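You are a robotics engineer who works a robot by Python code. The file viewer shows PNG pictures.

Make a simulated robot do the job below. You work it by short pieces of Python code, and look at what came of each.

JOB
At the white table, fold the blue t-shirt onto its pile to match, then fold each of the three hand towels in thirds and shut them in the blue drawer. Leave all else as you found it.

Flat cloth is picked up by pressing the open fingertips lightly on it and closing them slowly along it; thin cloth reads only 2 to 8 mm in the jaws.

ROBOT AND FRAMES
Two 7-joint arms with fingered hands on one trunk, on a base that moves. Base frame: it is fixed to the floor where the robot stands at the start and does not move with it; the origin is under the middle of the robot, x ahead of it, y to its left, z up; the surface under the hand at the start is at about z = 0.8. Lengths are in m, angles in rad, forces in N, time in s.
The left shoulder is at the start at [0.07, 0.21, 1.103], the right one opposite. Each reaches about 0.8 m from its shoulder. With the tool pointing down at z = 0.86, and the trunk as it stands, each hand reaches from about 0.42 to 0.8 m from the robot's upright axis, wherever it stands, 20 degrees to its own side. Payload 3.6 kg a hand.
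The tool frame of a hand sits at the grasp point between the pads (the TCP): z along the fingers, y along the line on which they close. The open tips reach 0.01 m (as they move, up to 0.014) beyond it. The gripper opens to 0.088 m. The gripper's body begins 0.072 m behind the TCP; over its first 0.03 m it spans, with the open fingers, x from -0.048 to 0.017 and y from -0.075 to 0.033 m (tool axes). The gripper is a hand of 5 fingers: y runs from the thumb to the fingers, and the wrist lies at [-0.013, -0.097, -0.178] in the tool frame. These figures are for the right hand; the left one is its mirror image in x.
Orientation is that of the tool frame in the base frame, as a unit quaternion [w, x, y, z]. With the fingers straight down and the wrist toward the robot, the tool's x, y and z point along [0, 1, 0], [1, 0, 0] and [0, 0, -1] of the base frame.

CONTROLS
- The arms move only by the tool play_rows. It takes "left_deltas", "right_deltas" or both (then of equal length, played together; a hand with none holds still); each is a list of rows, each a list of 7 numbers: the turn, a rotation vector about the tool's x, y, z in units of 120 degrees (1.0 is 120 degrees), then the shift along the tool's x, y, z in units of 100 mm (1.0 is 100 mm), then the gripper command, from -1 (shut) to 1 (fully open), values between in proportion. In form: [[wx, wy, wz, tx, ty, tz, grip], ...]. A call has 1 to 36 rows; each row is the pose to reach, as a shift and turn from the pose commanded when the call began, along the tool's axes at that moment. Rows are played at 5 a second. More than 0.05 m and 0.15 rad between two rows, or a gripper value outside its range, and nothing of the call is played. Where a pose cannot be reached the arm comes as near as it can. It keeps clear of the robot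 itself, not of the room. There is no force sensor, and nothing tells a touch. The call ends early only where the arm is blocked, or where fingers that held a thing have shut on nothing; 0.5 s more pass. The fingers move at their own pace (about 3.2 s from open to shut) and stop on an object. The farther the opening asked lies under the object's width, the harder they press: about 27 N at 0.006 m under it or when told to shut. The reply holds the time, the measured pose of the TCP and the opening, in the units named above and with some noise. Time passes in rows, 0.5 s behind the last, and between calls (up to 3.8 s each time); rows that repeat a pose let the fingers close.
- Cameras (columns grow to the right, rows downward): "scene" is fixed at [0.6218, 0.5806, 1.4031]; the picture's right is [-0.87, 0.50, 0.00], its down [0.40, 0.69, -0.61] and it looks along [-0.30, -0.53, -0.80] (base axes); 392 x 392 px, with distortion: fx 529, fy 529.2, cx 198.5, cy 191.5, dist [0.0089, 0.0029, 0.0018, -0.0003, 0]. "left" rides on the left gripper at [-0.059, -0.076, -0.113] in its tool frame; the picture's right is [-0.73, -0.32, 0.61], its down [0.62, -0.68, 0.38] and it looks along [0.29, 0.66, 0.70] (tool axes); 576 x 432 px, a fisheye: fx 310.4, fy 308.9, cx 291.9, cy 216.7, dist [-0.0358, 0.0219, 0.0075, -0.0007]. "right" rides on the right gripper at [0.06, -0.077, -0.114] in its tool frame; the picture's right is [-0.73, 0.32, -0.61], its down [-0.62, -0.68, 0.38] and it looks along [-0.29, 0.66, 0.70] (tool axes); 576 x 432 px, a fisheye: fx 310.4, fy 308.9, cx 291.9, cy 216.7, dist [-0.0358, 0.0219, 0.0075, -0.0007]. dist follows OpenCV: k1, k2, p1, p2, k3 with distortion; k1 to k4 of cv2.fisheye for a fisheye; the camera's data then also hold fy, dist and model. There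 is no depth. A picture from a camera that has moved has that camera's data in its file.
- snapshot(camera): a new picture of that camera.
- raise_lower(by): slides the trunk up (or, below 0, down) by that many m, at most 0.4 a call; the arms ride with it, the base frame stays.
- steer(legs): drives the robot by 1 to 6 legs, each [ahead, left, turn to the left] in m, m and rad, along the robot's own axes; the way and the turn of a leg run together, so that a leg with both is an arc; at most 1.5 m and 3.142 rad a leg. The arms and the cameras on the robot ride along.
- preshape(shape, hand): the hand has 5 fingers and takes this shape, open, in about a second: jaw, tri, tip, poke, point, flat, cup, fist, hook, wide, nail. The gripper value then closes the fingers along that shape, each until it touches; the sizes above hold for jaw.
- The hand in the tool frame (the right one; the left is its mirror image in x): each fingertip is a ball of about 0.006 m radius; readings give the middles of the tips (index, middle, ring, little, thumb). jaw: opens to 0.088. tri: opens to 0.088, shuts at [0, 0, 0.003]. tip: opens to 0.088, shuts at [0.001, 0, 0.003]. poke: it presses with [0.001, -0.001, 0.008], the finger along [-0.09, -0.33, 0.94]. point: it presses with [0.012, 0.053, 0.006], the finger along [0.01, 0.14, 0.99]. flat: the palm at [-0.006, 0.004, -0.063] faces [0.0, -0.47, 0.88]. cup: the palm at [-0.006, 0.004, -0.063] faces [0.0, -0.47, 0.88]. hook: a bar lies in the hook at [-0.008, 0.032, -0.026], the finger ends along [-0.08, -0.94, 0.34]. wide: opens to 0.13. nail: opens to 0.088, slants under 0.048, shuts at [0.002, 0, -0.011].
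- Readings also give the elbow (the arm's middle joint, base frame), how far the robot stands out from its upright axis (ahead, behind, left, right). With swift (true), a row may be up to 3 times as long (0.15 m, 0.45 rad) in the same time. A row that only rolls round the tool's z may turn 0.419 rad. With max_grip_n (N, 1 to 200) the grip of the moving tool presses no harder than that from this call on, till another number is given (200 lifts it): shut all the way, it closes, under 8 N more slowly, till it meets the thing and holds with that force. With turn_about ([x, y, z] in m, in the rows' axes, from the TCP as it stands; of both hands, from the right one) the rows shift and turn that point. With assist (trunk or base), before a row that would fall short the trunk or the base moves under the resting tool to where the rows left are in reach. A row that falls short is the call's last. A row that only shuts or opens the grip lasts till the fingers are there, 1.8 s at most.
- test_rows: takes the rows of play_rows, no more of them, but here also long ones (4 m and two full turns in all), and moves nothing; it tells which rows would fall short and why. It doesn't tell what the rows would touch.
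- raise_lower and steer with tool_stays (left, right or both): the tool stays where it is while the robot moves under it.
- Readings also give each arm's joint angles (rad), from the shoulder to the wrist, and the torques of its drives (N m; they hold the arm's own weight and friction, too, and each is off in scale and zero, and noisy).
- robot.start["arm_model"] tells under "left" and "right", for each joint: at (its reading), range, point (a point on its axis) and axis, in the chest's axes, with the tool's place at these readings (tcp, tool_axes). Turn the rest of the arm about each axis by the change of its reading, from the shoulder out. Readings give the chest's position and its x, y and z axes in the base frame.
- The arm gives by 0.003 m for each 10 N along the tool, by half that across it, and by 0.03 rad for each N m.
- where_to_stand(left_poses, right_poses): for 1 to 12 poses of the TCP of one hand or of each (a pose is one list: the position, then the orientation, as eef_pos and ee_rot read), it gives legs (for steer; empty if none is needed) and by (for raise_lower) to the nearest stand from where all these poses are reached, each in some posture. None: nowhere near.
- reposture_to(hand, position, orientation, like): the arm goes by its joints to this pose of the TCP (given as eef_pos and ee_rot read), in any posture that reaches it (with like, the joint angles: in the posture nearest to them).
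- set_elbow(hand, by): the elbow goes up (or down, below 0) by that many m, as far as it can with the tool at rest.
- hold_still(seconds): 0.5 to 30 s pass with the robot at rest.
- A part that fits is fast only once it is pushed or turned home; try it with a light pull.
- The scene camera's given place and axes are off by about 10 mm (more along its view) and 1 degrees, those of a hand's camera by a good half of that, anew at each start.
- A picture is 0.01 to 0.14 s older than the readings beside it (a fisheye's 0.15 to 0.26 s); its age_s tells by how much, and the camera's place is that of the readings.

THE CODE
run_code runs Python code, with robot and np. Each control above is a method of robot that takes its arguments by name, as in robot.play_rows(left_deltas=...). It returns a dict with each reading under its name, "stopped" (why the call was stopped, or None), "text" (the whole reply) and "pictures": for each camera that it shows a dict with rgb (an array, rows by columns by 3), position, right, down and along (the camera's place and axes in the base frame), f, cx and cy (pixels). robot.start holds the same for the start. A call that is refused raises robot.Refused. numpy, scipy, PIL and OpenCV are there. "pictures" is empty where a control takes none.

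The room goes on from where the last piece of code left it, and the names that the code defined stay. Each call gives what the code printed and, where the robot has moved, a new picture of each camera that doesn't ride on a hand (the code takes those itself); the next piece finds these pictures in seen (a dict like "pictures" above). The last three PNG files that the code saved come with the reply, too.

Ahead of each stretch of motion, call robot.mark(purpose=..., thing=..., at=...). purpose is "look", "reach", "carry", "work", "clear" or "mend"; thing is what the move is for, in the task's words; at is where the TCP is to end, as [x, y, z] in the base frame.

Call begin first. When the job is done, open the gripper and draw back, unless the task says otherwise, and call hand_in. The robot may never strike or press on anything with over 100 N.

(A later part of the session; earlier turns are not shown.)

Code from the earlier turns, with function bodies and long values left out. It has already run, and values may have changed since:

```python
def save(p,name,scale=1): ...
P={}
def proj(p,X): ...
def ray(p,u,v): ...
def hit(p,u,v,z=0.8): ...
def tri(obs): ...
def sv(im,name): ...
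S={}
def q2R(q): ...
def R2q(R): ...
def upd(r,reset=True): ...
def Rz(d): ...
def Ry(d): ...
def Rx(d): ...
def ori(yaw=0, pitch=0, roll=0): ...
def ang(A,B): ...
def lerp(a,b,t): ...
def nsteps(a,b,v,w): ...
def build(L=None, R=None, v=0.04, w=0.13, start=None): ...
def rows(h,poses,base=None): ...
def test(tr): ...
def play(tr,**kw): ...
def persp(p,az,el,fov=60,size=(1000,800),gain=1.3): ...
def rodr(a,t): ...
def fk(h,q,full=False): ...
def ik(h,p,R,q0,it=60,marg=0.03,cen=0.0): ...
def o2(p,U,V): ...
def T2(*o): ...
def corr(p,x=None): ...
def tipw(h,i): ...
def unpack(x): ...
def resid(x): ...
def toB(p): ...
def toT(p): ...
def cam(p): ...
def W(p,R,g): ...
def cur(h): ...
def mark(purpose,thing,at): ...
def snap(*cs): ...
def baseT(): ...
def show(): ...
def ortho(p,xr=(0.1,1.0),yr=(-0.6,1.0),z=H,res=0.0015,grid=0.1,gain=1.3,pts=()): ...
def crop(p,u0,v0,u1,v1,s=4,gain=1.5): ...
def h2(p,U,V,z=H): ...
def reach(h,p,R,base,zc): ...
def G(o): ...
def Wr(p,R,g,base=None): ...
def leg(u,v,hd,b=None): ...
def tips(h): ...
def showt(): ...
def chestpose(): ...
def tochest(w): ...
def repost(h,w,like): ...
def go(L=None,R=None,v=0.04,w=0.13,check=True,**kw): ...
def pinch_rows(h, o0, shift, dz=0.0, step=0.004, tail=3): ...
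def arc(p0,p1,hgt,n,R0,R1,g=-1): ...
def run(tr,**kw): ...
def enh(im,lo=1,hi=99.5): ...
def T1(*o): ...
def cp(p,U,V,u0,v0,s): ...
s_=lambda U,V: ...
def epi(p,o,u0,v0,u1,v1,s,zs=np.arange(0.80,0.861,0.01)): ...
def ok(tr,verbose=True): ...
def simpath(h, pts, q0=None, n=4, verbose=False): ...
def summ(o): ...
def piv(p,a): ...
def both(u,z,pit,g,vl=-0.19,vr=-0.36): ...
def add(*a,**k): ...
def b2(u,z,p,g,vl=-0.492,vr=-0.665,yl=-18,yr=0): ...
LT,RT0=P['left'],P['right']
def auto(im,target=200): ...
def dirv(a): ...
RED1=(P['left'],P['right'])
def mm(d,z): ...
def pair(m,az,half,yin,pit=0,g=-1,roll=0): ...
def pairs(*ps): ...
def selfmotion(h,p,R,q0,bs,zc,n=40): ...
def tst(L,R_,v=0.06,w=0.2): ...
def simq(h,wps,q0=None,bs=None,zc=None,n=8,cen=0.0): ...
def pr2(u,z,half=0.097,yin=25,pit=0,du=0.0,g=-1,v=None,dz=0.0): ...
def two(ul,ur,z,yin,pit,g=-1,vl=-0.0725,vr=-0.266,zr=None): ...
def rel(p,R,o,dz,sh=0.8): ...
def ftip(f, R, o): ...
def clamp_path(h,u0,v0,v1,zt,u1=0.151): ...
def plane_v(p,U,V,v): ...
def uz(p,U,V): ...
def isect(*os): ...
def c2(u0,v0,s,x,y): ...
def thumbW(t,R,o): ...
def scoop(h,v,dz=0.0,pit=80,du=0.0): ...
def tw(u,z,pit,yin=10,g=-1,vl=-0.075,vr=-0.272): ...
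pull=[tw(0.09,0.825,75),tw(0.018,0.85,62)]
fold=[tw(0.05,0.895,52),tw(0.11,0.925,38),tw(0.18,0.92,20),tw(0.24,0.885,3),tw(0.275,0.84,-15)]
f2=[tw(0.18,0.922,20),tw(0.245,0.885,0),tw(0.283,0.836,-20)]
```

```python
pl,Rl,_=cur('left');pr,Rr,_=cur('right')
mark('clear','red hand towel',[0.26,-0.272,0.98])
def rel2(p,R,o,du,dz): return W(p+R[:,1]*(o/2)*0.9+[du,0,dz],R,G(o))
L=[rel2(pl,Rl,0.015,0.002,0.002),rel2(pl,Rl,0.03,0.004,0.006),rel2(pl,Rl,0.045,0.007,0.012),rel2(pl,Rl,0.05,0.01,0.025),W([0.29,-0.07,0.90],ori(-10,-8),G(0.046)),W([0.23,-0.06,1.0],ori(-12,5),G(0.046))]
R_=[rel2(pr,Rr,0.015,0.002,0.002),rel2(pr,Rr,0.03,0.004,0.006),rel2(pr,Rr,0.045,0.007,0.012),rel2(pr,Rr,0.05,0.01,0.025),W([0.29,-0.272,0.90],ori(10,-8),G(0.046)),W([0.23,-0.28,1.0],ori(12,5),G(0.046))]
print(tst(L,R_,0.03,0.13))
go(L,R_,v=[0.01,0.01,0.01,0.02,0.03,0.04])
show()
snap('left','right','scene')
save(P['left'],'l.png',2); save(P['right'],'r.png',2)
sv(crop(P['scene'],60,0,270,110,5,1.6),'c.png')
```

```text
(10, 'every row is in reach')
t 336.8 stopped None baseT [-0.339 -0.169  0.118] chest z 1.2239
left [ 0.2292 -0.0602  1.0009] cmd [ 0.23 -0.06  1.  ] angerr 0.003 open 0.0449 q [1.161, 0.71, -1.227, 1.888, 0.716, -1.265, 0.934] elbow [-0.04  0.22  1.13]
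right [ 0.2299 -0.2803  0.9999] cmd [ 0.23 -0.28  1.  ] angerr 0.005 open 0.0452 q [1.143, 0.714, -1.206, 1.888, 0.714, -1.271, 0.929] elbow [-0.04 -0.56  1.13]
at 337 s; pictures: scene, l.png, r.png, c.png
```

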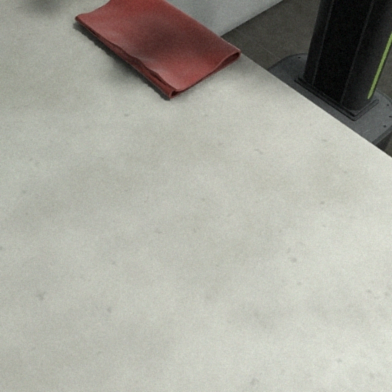

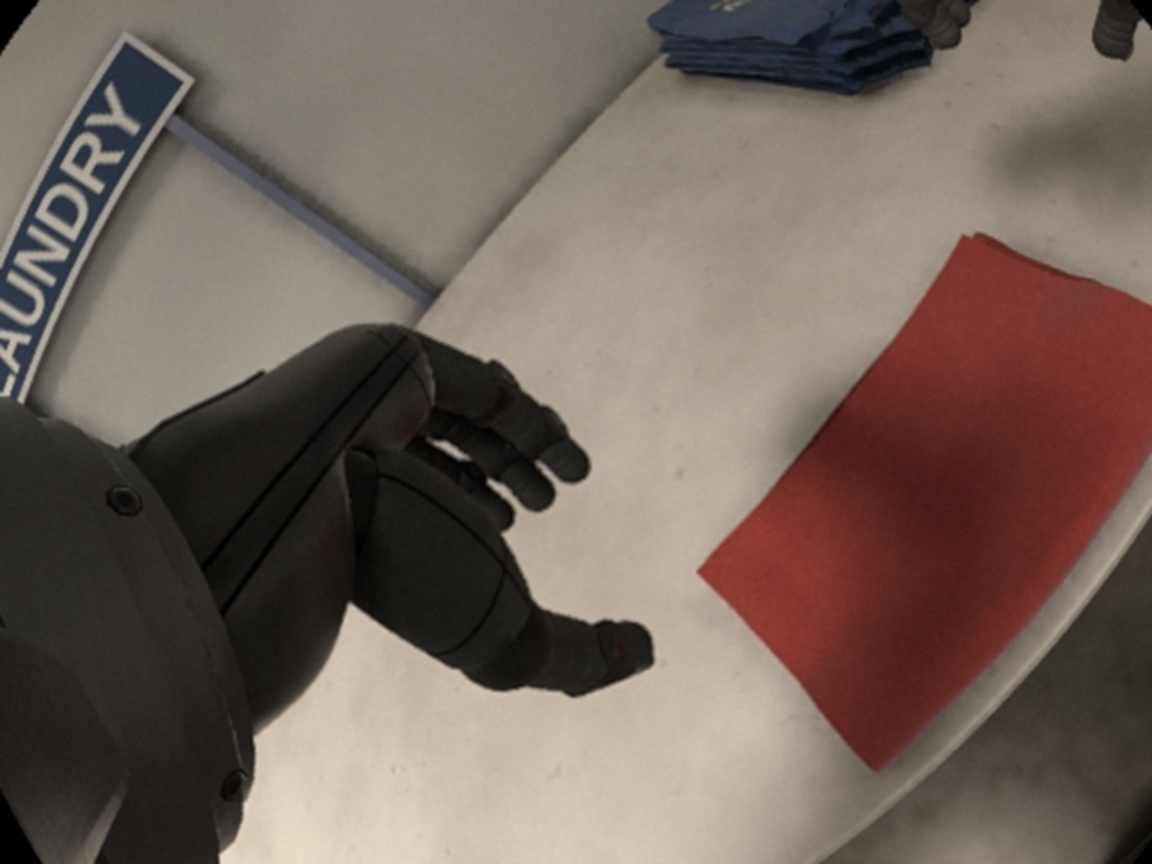

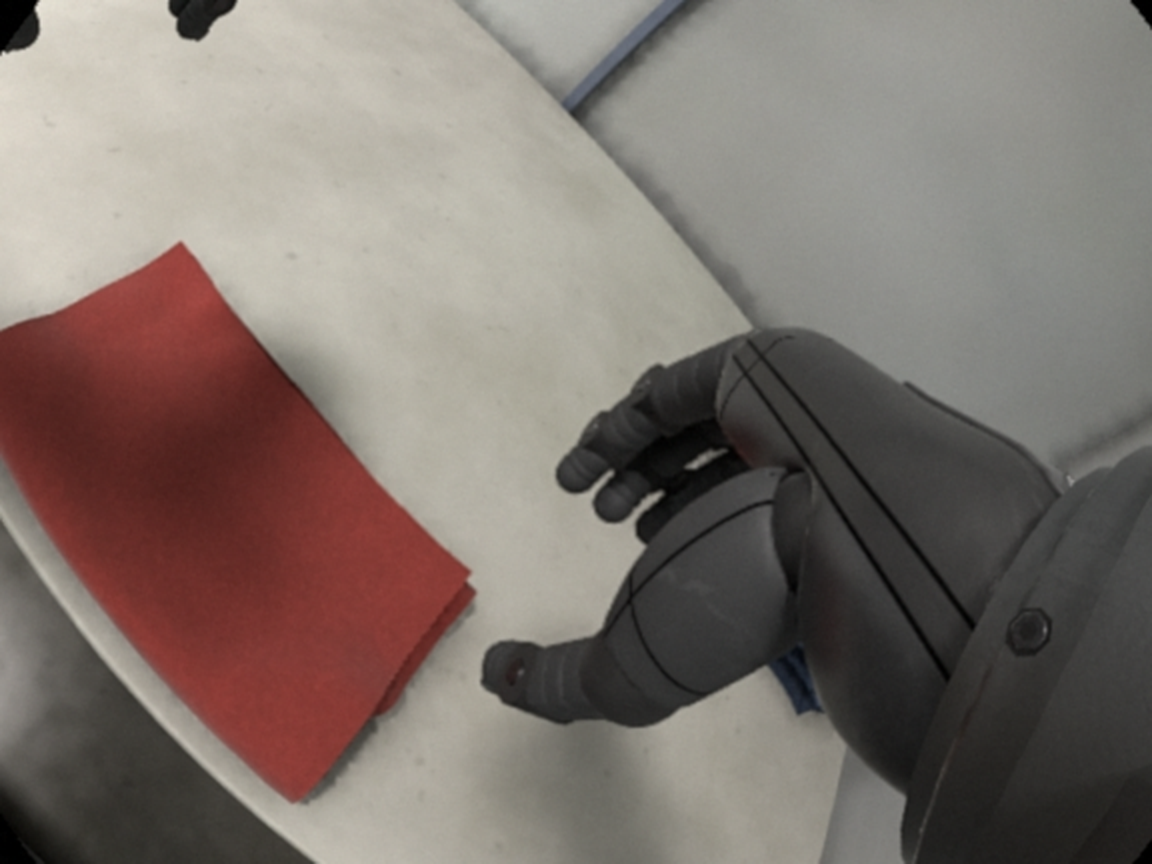

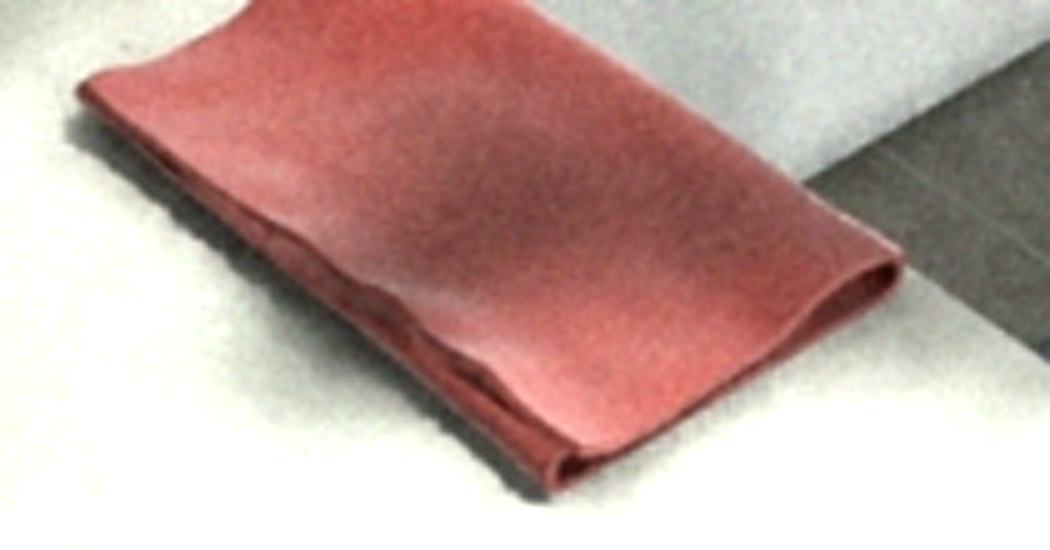

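```python
T2((P['left'],698,572),(P['right'],181,242))
T2((P['left'],963,236),(P['right'],470,572))
print(h2(P['left'],877,771,0.812),h2(P['right'],295,802,0.812))
def pv(p,c,half,res,z=0.82,gain=1.5):
    return auto(ortho(p,(c[0]-half,c[0]+half),(c[1]-half,c[1]+half),z,res,0.05,1.0))
cands=[('RED1L',RED1[0]),('RED1R',RED1[1]),('LT',LT),('RT0',RT0)]
for n,p in cands: print(n,p['position'].round(2))
sv(np.hstack([pv(p,(0.68,0.81),0.18,0.0008) for n,p in cands]),'o.png')
sv(np.hstack([pv(p,(0.47,1.06),0.18,0.0008) for n,p in cands]),'o2.png')
```

```text
[ 0.3187 -0.0402  0.8212] [0.0001 0.0001]
[ 0.3305 -0.304   0.8187] [0.0004 0.0004]
[ 0.16666564 -0.04421406  0.812     ] [ 0.16653805 -0.31206216  0.812     ]
RED1L [0.23 0.66 1.28]
RED1R [0.29 0.59 1.28]
LT [0.27 1.04 1.2 ]
RT0 [0.28 0.73 1.2 ]
at 337 s; pictures: o.png, o2.png
```

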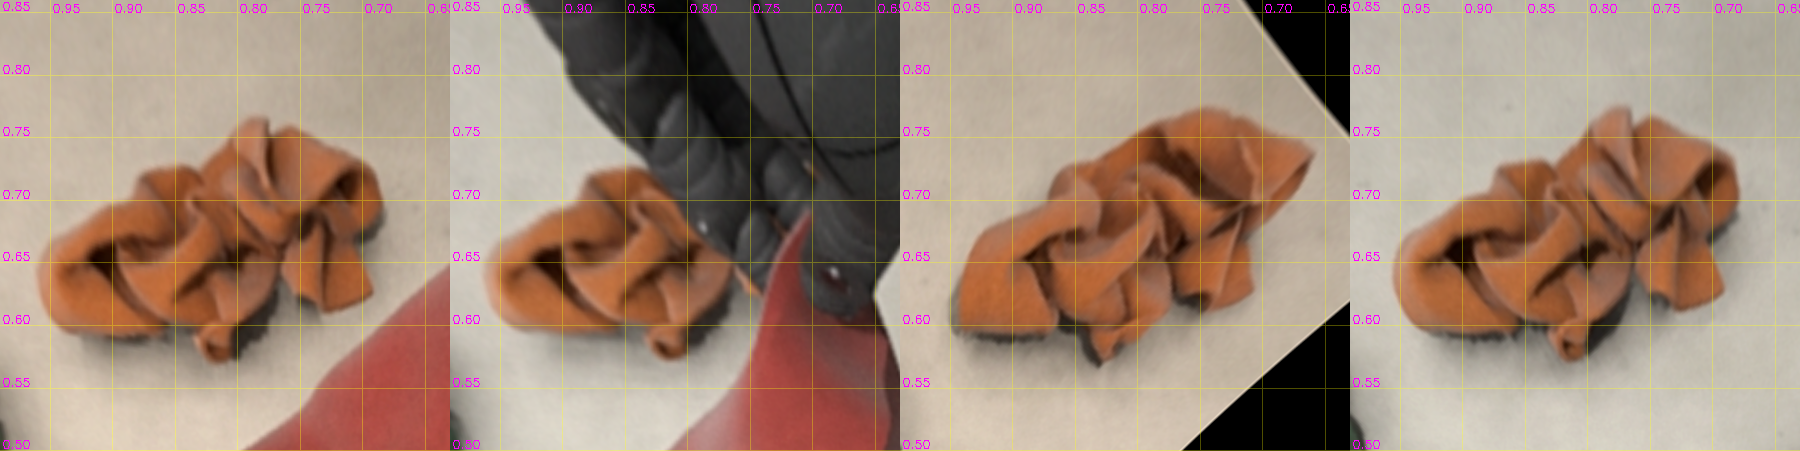

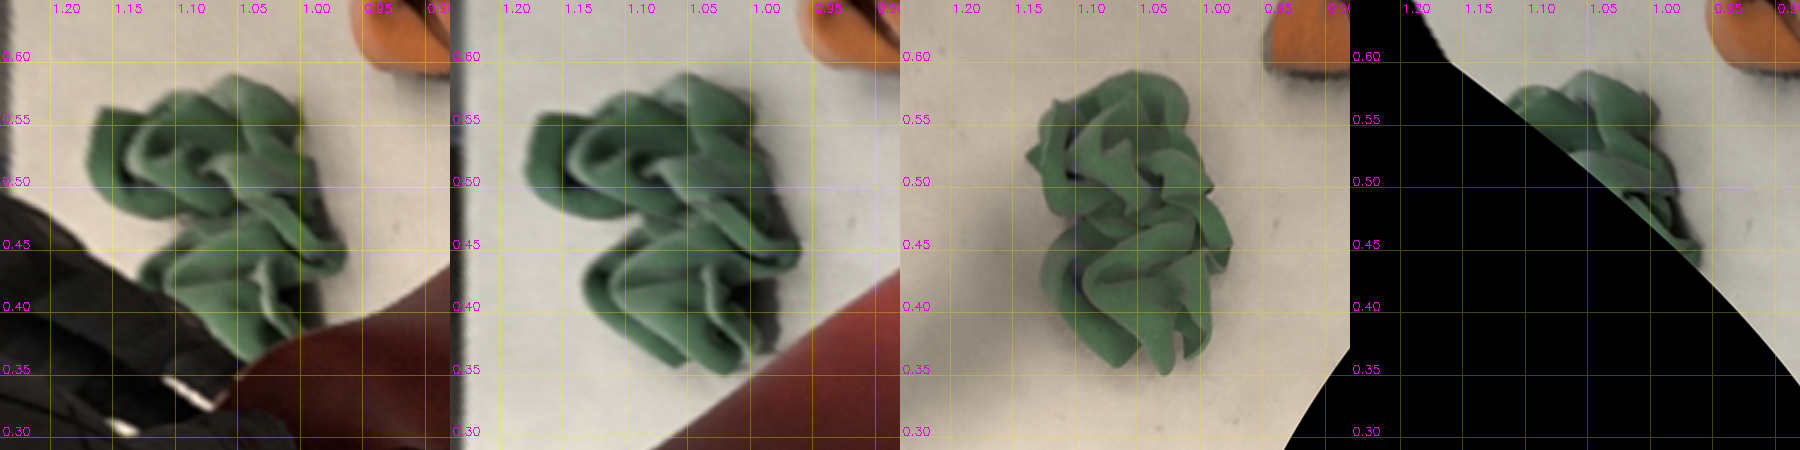

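```python
for bs in [(-0.02,0.62,0),(-0.02,0.62,20),(-0.02,0.72,0),(-0.02,0.72,20),(-0.02,0.55,30),(-0.02,0.72,35)]:
  for zc in (1.222,1.15):
    s=''
    for yw in (45,65):
        Rb=Rz(bs[2]);st=Rb@[0.57,-0.11,0]+[bs[0],bs[1],1.0]
        hi=Rb@[0.48,-0.10,0]+[bs[0],bs[1],1.33]
        o=simpath('right',[(st,ori(bs[2]+12),bs,zc),([0.635,0.72,0.9],ori(yw),bs,zc),([0.635,0.72,0.806],ori(yw),bs,zc),([0.6,0.72,1.0],ori(yw-10),bs,zc),(hi,ori(bs[2]+10),bs,zc)],S['right_joint angles'])
        s+=' | yaw%d %s %s'%(yw,summ(o),o[2][1][4:].round(1))
    print(bs,zc,s)
```

```text
(-0.02, 0.62, 0) 1.222  | yaw45 ok ok 0.043 0.059 0.214 [ 1.7 -0.6 -0.6] | yaw65 ok 0.021 0.062 0.024 ok [ 1.6 -0.7 -0.8]
(-0.02, 0.62, 0) 1.15  | yaw45 ok ok ok ok ok [ 1.4 -0.7 -0.4] | yaw65 ok 0.002 0.030 ok ok [ 1.7 -0.9 -1. ]
(-0.02, 0.62, 20) 1.222  | yaw45 ok ok ok ok ok [ 1.  -0.6  0.2] | yaw65 ok ok ok ok ok [ 1.5 -0.7 -0.6]
(-0.02, 0.62, 20) 1.15  | yaw45 ok ok ok ok ok [ 1.1 -0.8  0.4] | yaw65 ok ok ok ok ok [ 1.5 -0.8 -0.3]
(-0.02, 0.72, 0) 1.222  | yaw45 ok ok ok ok ok [ 1.4 -0.7 -0.5] | yaw65 ok ok 0.026 0.064 0.196 [ 1.7 -0.9 -1.2]
(-0.02, 0.72, 0) 1.15  | yaw45 ok ok ok ok ok [ 1.3 -0.8 -0.2] | yaw65 ok ok ok ok ok [ 1.6 -0.9 -0.9]
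(-0.02, 0.72, 20) 1.222  | yaw45 ok ok ok ok ok [ 1.1 -0.6  0.1] | yaw65 ok ok ok ok ok [ 1.6 -0.7 -0.7]
(-0.02, 0.72, 20) 1.15  | yaw45 ok ok ok ok ok [ 1.2 -0.7  0.2] | yaw65 ok ok ok ok ok [ 1.6 -0.8 -0.5]
(-0.02, 0.55, 30) 1.222  | yaw45 ok ok ok ok ok [ 0.9 -0.7  0.4] | yaw65 ok ok ok ok ok [ 1.4 -0.7 -0.3]
(-0.02, 0.55, 30) 1.15  | yaw45 ok ok ok ok ok [ 1.  -0.8  0.5] | yaw65 ok ok ok ok ok [ 1.4 -0.7 -0.2]
(-0.02, 0.72, 35) 1.222  | yaw45 ok ok ok ok ok [ 1.  -0.5  0.4] | yaw65 ok ok ok ok ok [ 1.6 -0.5 -0.5]
(-0.02, 0.72, 35) 1.15  | yaw45 ok ok ok ok ok [ 1.1 -0.6  0.4] | yaw65 ok ok ok ok ok [ 1.6 -0.6 -0.4]
at 337 s; pictures: none, as the robot has not moved
```

```python
mark('reach','orange hand towel corner',[0.545,0.71,1.0])
upd(robot.steer(legs=[leg(-0.03,0.62,20)]));show()
snap('left','right')
save(P['left'],'l.png',2); save(P['right'],'r.png',2)
sv(np.hstack([pv(P[c],(0.68,0.81),0.18,0.0005) for c in('left','right')]),'o.png')
```

```text
t 341.5 stopped None baseT [-0.03  0.62 19.14] chest z 1.2239
left [0.4722 0.9074 1.0018] cmd [0.4722 0.9074 1.0018] angerr 0.000 open 0.0449 q [1.161, 0.714, -1.225, 1.892, 0.717, -1.265, 0.935] elbow [0.13 1.09 1.13]
right [0.5449 0.6993 1.001 ] cmd [0.5449 0.6993 1.001 ] angerr 0.000 open 0.0452 q [1.145, 0.712, -1.206, 1.89, 0.714, -1.272, 0.93] elbow [0.38 0.35 1.13]
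at 341 s; pictures: scene, l.png, r.png, o.png
```

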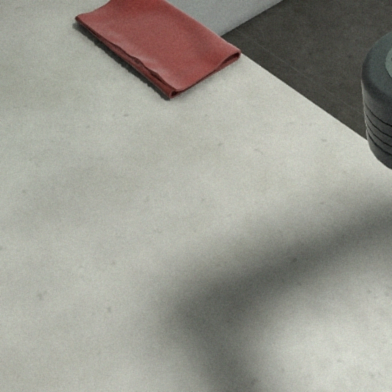

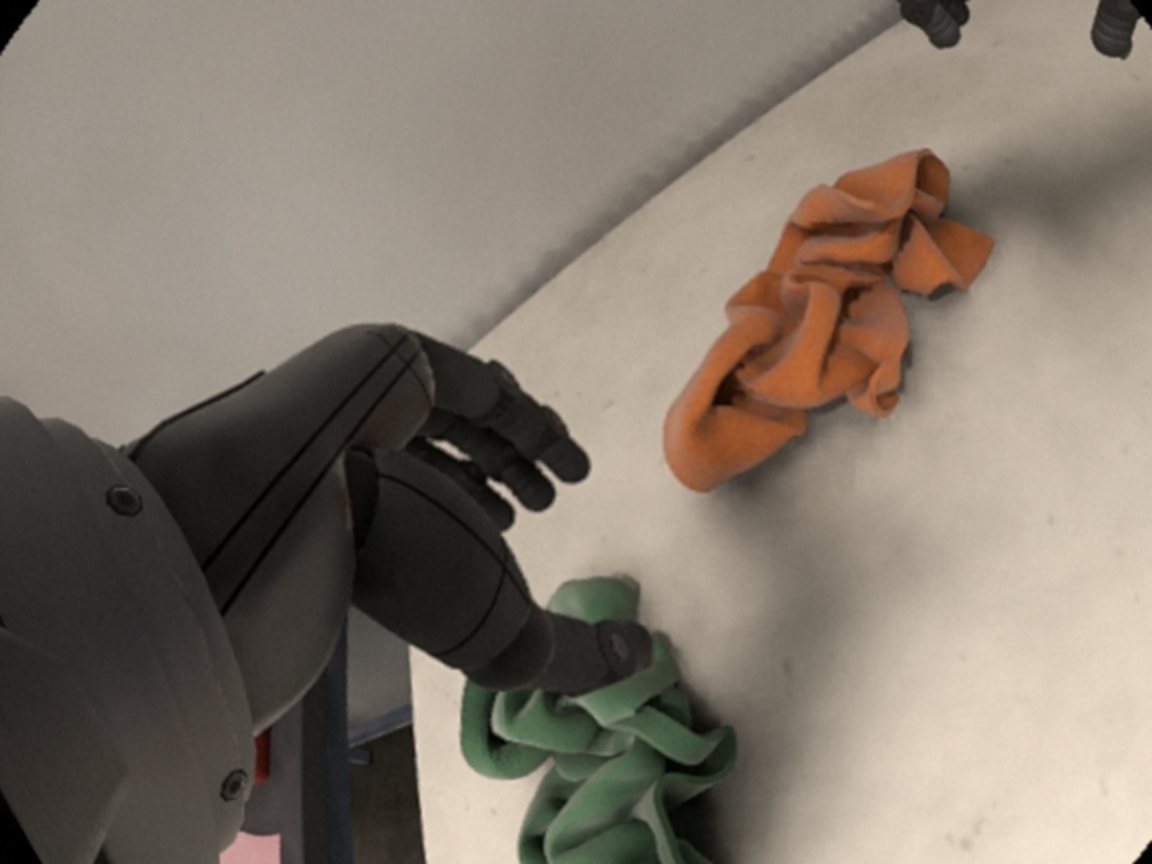

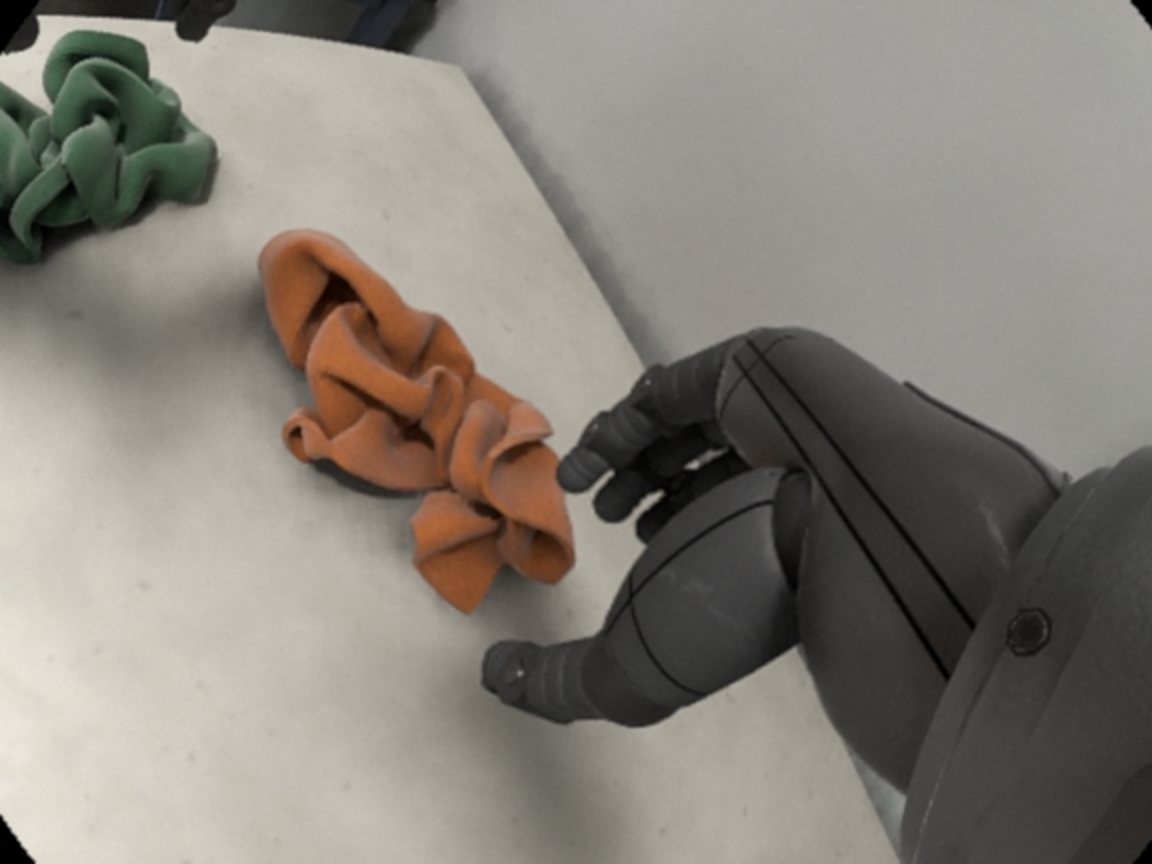

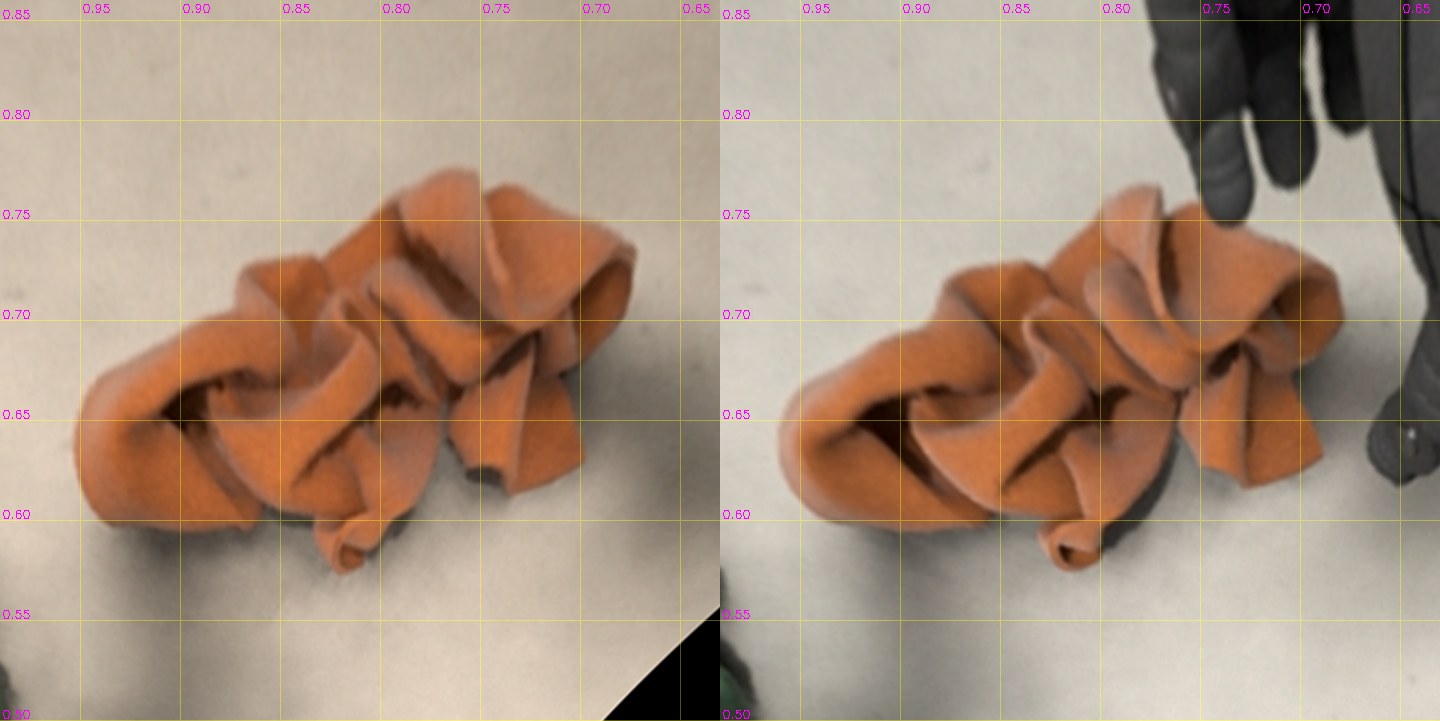

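```python
OR1=(P['left'],P['right'])
sv(np.hstack([crop(P['left'],410,65,510,165,8,1.5),crop(P['right'],195,215,295,315,8,1.5)]),'c.png')
T2((P['left'],993,240),(P['right'],469,613))
T2((P['left'],967,289),(P['right'],414,563))
T2((P['left'],929,295),(P['right'],412,520))
T2((P['left'],912,214),(P['right'],500,528))
T2((P['left'],938,219),(P['right'],503,563))
T2((P['left'],925,150),(P['right'],572,548))
T2((P['left'],890,415),(P['right'],292,455))
```

```text
[0.6485 0.6878 0.7973] [0.0005 0.0005]
[0.6275 0.7285 0.8008] [0.0006 0.0006]
[0.6371 0.7517 0.8057] [0.0003 0.0003]
[0.6794 0.7252 0.827 ] [0.002 0.002]
[0.6876 0.7055 0.8018] [0.0013 0.0013]
[0.6927 0.694  0.8563] [0.0004 0.0004]
[0.5912 0.8166 0.7888] [0.0006 0.0006]
at 341 s; pictures: c.png
```

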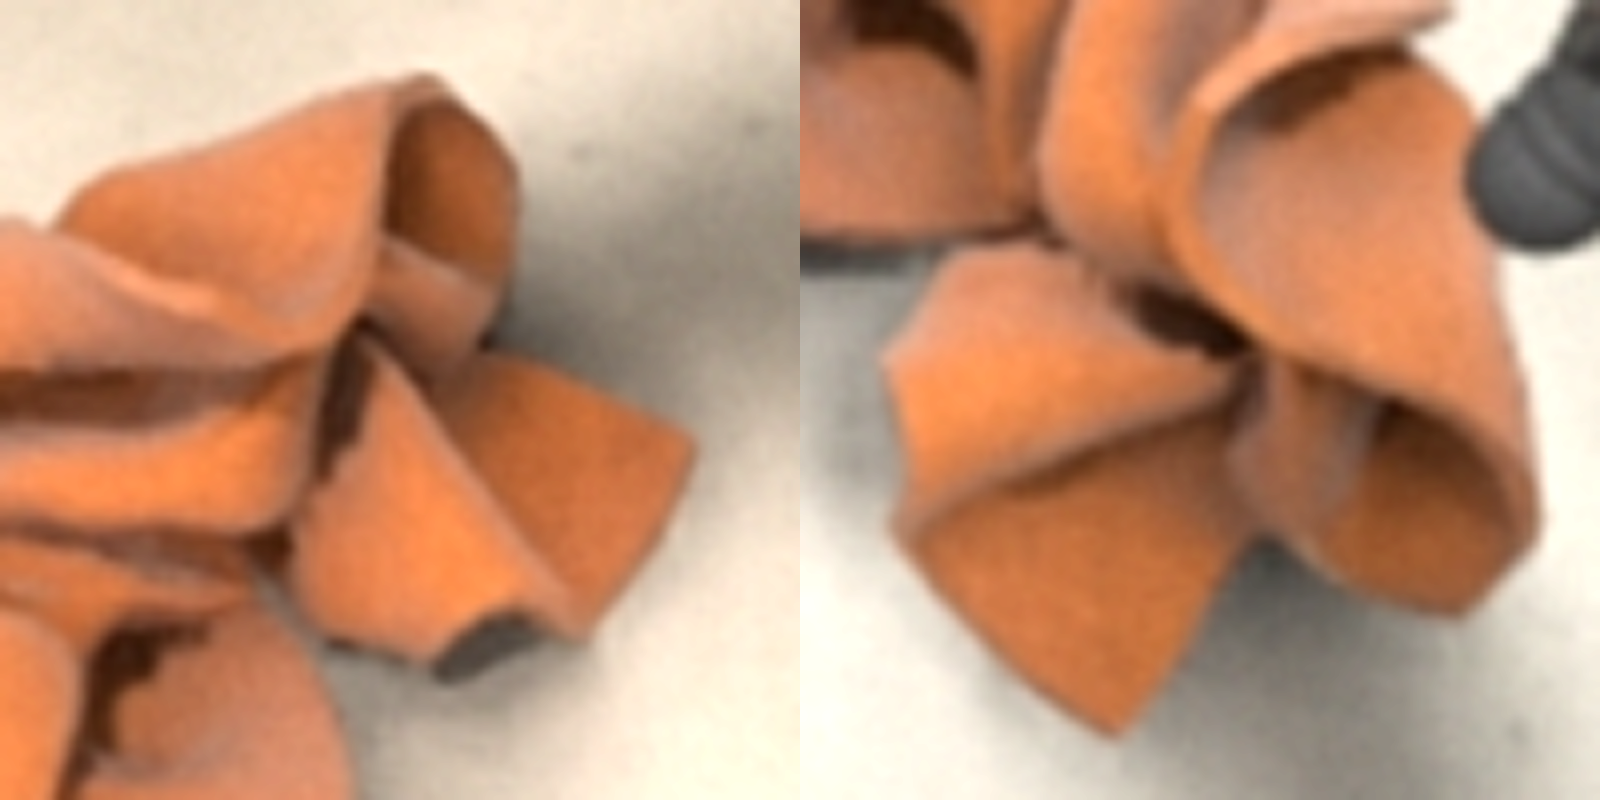

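```python
cX=np.array([0.647,0.688,0]);dg=dirv(70)
t0=cX+0.017*dg;t0[2]=0.8062
t1=t0-0.05*dg
R0=ori(66,32)
R_=[thumbW(t0+[-0.02,-0.005,0.10],ori(55,22),0.055),thumbW(t0+[0,0,0.03],R0,0.064),thumbW(t0,R0,0.064),thumbW(t1,ori(66,22),0.056)]
print(tst(None,R_,0.03,0.13))
mark('reach','orange hand towel corner',toT(R_[-1][0]))
go(None,R_[:3],v=[0.035,0.025,0.01],max_grip_n=20)
showt();print(tips('right').round(3))
go(None,R_[3:],v=0.012)
showt()
snap('left','right')
sv(np.hstack([crop(P['left'],400,40,576,216,5,1.5),crop(P['right'],150,190,400,366,5,1.5)]),'c.png')
```

```text
(11, 'every row is in reach')
left tips z [1.0007 1.0007 1.0042 1.0144 0.9965] local z [0.0035, 0.0035, 0.0, -0.01, 0.0025] tq [12.49, 0.25, 6.3, 1.77, -0.26, 0.38, -0.03]
right tips z [0.8487 0.848  0.8499 0.8606 0.809 ] local z [0.0023, 0.0029, 0.0009, -0.0113, 0.0023] tq [11.52, 0.28, 1.12, 1.73, -0.12, 0.11, -0.01]
[[0.675 0.765 0.849]
 [0.688 0.759 0.848]
 [0.701 0.753 0.85 ]
 [0.71  0.743 0.861]
 [0.655 0.704 0.809]]
left tips z [1.0005 1.0005 1.004  1.0142 0.9963] local z [0.0035, 0.0035, 0.0, -0.01, 0.0025] tq [12.77, 0.13, 6.27, 1.78, -0.33, 0.32, -0.03]
right tips z [0.8334 0.8337 0.8355 0.8467 0.8087] local z [0.0031, 0.0028, 0.0006, -0.0105, 0.0023] tq [10.71, 4.3, 2.0, 0.7, -0.27, -0.17, -0.04]
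at 346 s; pictures: scene
```

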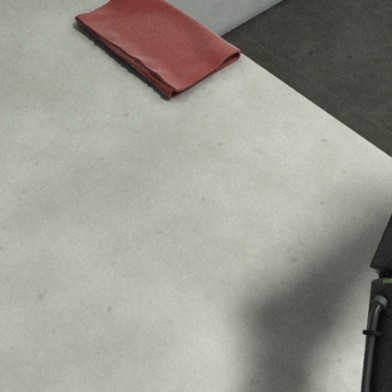

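```python
snap('left','right')
sv(np.hstack([crop(P['left'],400,40,576,216,5,1.5),crop(P['right'],150,200,400,376,5,1.5)]),'c.png')
tr_=tips('right');print(tr_.round(3))
sv(np.hstack([auto(ortho(P[c],(0.56,0.76),(0.6,0.82),0.803,0.0004,0.02,1.0,tr_)) for c in('left','right')]),'o.png')
```

```text
[[0.657 0.719 0.833]
 [0.671 0.713 0.834]
 [0.683 0.706 0.835]
 [0.694 0.699 0.847]
 [0.637 0.659 0.809]]
at 346 s; pictures: o.png
```

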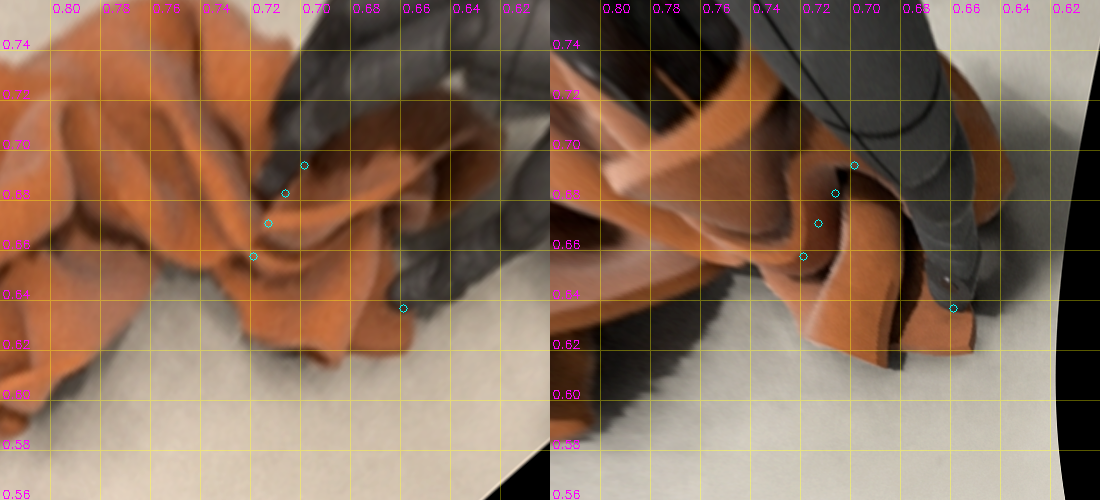

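```python
sv(np.hstack([crop(P['left'],400,40,576,216,5,1.5),crop(P['right'],150,200,400,376,5,1.5)]),'c3.png')
save(P['right'],'r.png',2)
```

```text
at 346 s; pictures: r.png
```

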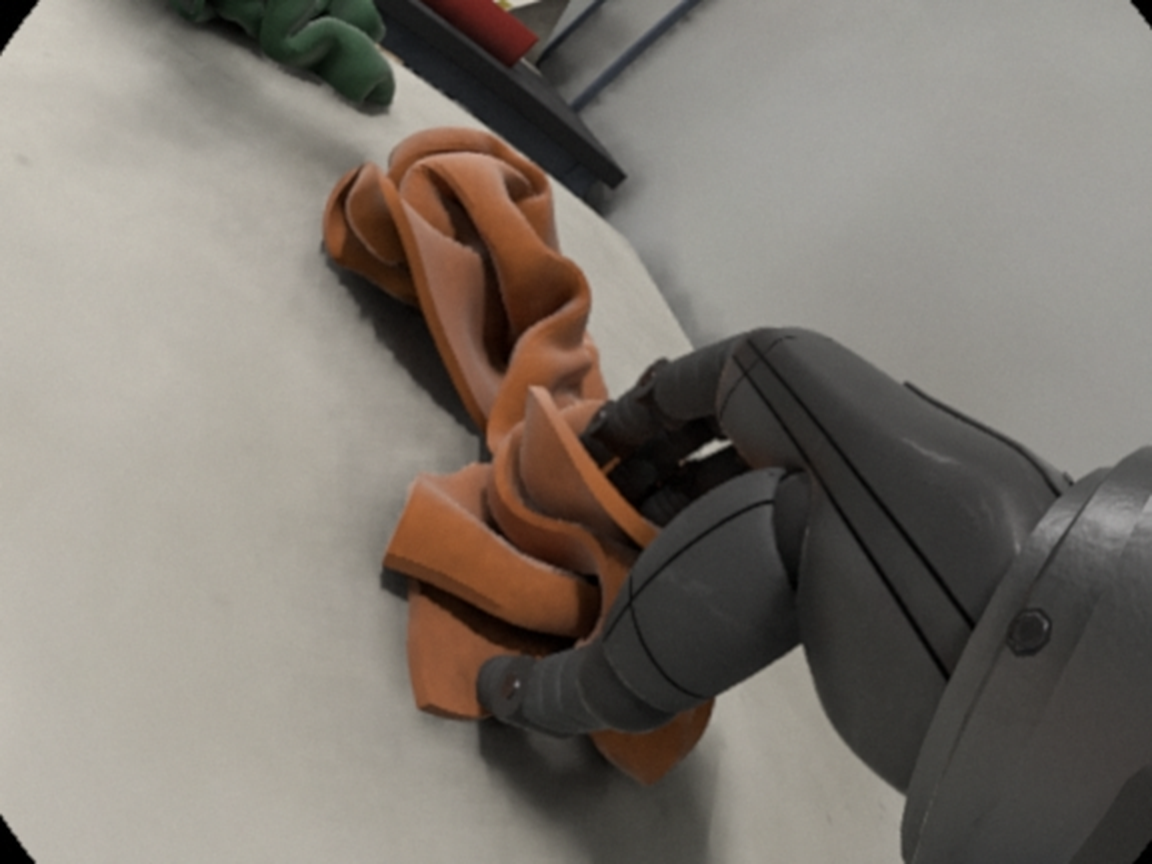

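```python
sv(crop(P['left'],420,50,560,190,7,1.5),'c.png')
sv(crop(P['right'],180,170,370,400,4,1.5),'c2.png')
for z in (0.84,0.85,0.86,0.87):
    X=h2(P['right'],537,388,z);u,v,_=proj(P['left'],X);print(z,X.round(3),((u-420+.5)*7).round(),((v-50+.5)*7).round())
```

```text
0.84 [0.638 0.727 0.84 ] 367.0 476.0
0.85 [0.625 0.709 0.85 ] 480.0 418.0
0.86 [0.611 0.69  0.86 ] 600.0 356.0
0.87 [0.598 0.672 0.87 ] 726.0 292.0
at 346 s; pictures: c.png, c2.png
```

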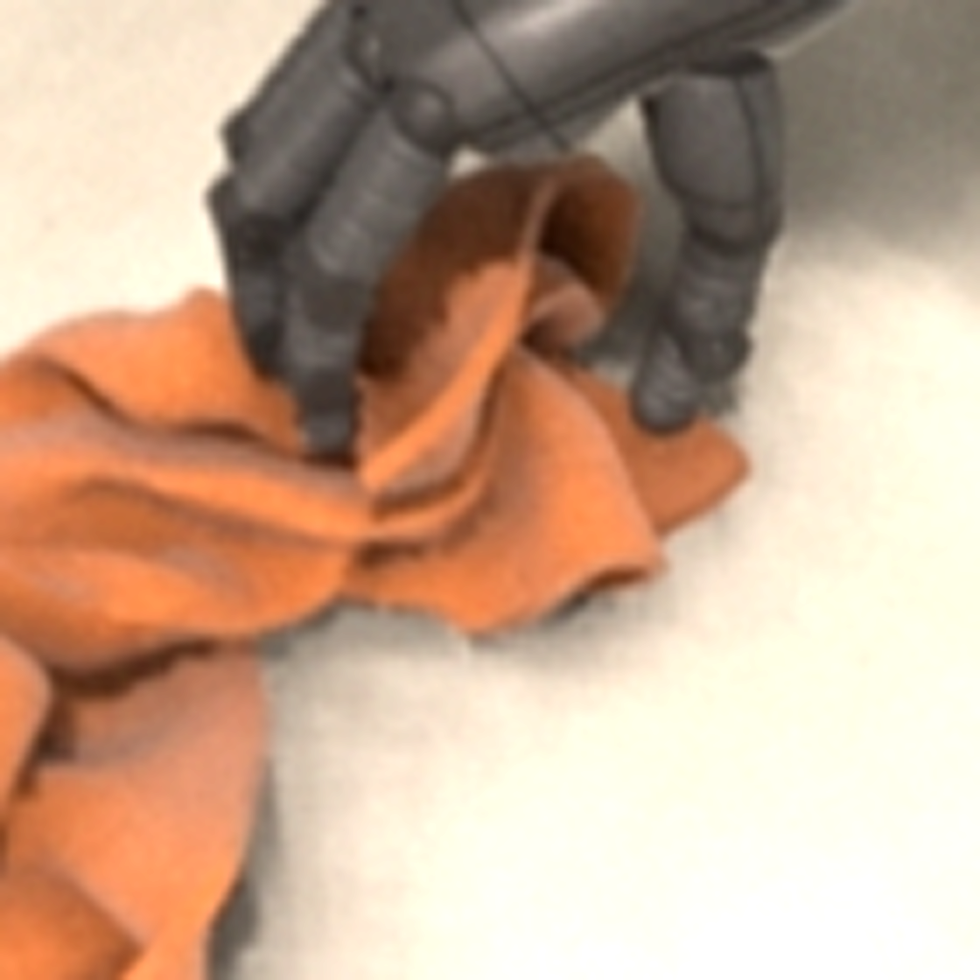

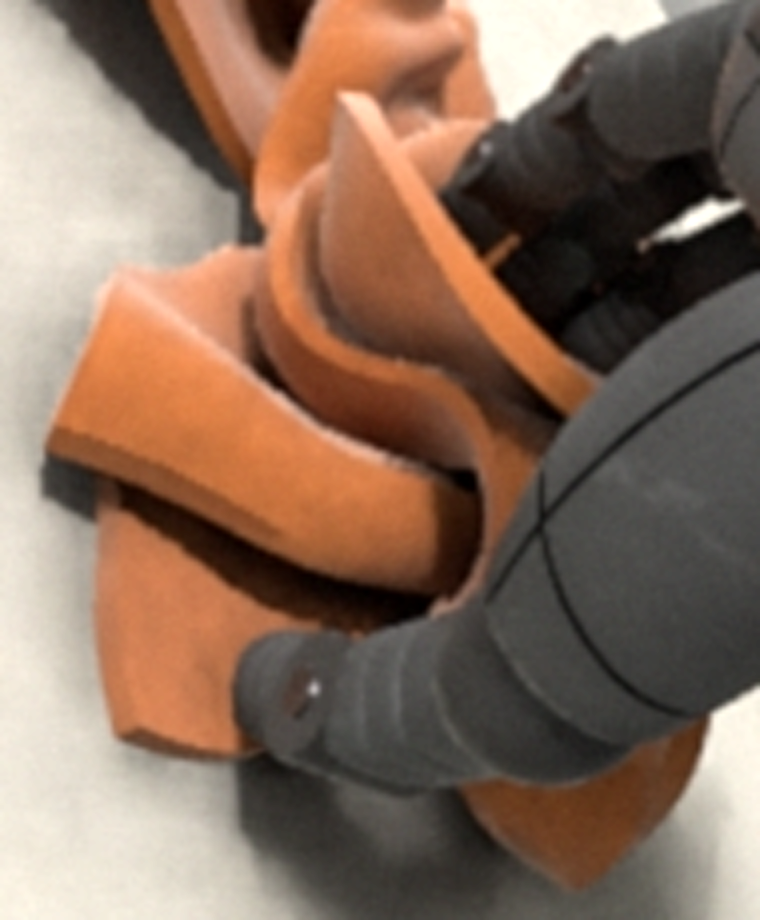

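```python
def dens(pts,n=200):
    pts=np.array(pts,float);tt=np.linspace(0,len(pts)-1,n);return np.c_[np.interp(tt,range(len(pts)),pts[:,0]),np.interp(tt,range(len(pts)),pts[:,1])]
def match(pa,A,pb,Bc):
    Bd=dens(Bc);out=[]
    for q in A:
        X,r=min((tri([o2(pa,*q),o2(pb,*r)]) for r in Bd),key=lambda x:x[1][0]);out.append(X);print(X.round(3),round(r[0],4))
    return out
cl=lambda x,y:c2(420,50,7,x,y);cr=lambda x,y:c2(180,170,4,x,y)
print('flap edge');match(P['right'],[cr(350,98),cr(410,195),cr(470,280),cr(530,355),cr(580,395)],P['left'],[cl(365,490),cl(420,440),cl(480,360),cl(515,290),cl(535,220),cl(560,175)])
print('ridge');match(P['right'],[cr(290,230),cr(285,290),cr(330,350),cr(400,372),cr(450,395),cr(485,440)],P['left'],[cl(300,500),cl(370,530),cl(420,520),cl(470,490),cl(490,430),cl(500,380)])
print(tips('right').round(3),cur('right')[0])
```

```text
flap edge
[0.636 0.725 0.841] 0.0
[0.638 0.705 0.844] 0.0
[0.642 0.692 0.846] 0.0
[0.647 0.682 0.848] 0.0
[0.65  0.676 0.85 ] 0.0001
ridge
[0.643 0.722 0.819] 0.0
[0.646 0.717 0.814] 0.0001
[0.644 0.7   0.821] 0.0
[0.647 0.692 0.83 ] 0.0
[0.651 0.689 0.83 ] 0.0025
[0.657 0.687 0.827] 0.0045
[[0.657 0.719 0.833]
 [0.671 0.713 0.834]
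 [0.683 0.706 0.835]
 [0.694 0.699 0.847]
 [0.637 0.659 0.809]] [0.6480783  0.68476232 0.82171818]
at 346 s; pictures: none, as the robot has not moved
```

```python
def idxW(f,R,o):
    # index fingertip centre at f (right hand: index at tool x +0.005)
    return W(np.array(f,float)-R[:,1]*(max(o,0.0)/2+0.006)-R[:,2]*0.003-R[:,0]*0.005,R,G(o))
f0=np.array([0.657,0.719,0.833]);f1=np.array([0.655,0.718,0.8305])
R_=[idxW(f0,ori(62,4),0.054),idxW(f1,ori(22,2),0.04)]
mark('reach','orange hand towel corner',toT(R_[-1][0]))
go(None,R_,v=0.015,w=0.12)
print(tips('right').round(3))
snap('left','right')
sv(crop(P['left'],420,50,560,190,6,1.5),'c.png')
sv(crop(P['right'],180,170,370,400,4,1.5),'c2.png')
```

```text
[[0.656 0.719 0.829]
 [0.661 0.705 0.83 ]
 [0.666 0.693 0.832]
 [0.672 0.681 0.843]
 [0.609 0.695 0.829]]
at 349 s; pictures: scene, c.png, c2.png
```

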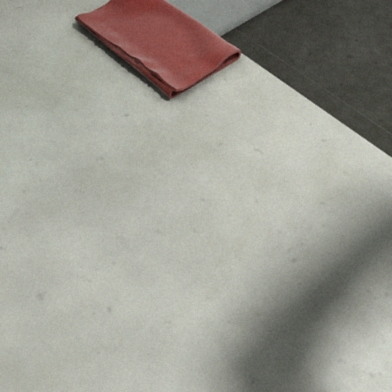

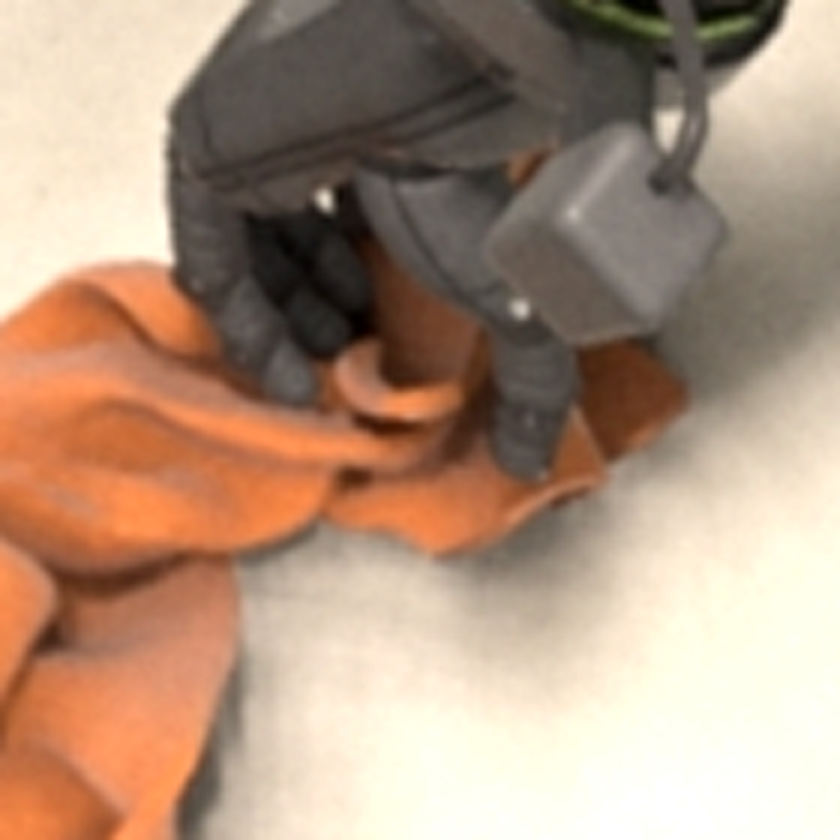

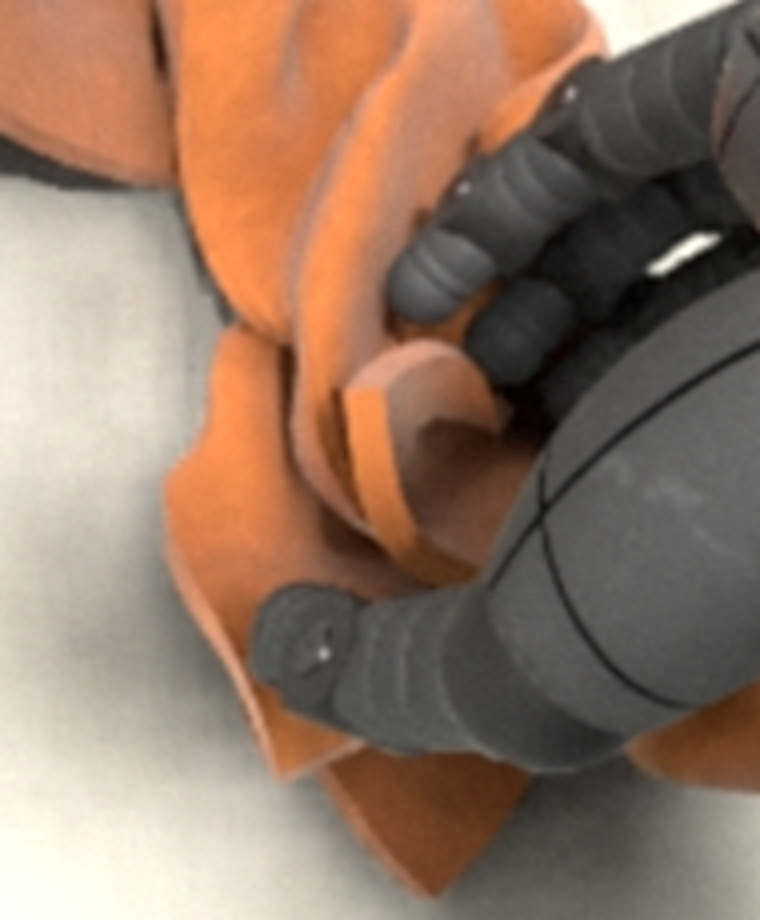

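```python
cl=lambda x,y:c2(420,50,6,x,y);cr=lambda x,y:c2(180,170,4,x,y)
match(P['right'],[cr(440,575),cr(395,540),cr(370,470),cr(365,395),cr(400,355),cr(440,350),cr(475,380),cr(495,422)],P['left'],[cl(465,385),cl(440,405),cl(400,410),cl(365,400),cl(345,378),cl(350,355),cl(380,345)])
sv(crop(P['right'],255,235,325,325,11,1.9),'c2.png')
sv(crop(P['left'],460,90,510,135,14,1.8),'c.png')
sv(np.hstack([crop(OR1[0],385,70,475,150,10,1.5),crop(OR1[1],215,185,295,265,10,1.5)]),'c3.png')
```

```text
[0.669 0.672 0.78 ] 0.002
[0.627 0.696 0.831] 0.0012
[0.629 0.705 0.83 ] 0.0
[0.634 0.712 0.832] 0.0
[0.647 0.713 0.826] 0.0
[0.658 0.709 0.821] 0.0
[0.659 0.703 0.823] 0.0
[0.684 0.689 0.796] 0.0
at 349 s; pictures: c2.png, c.png, c3.png
```

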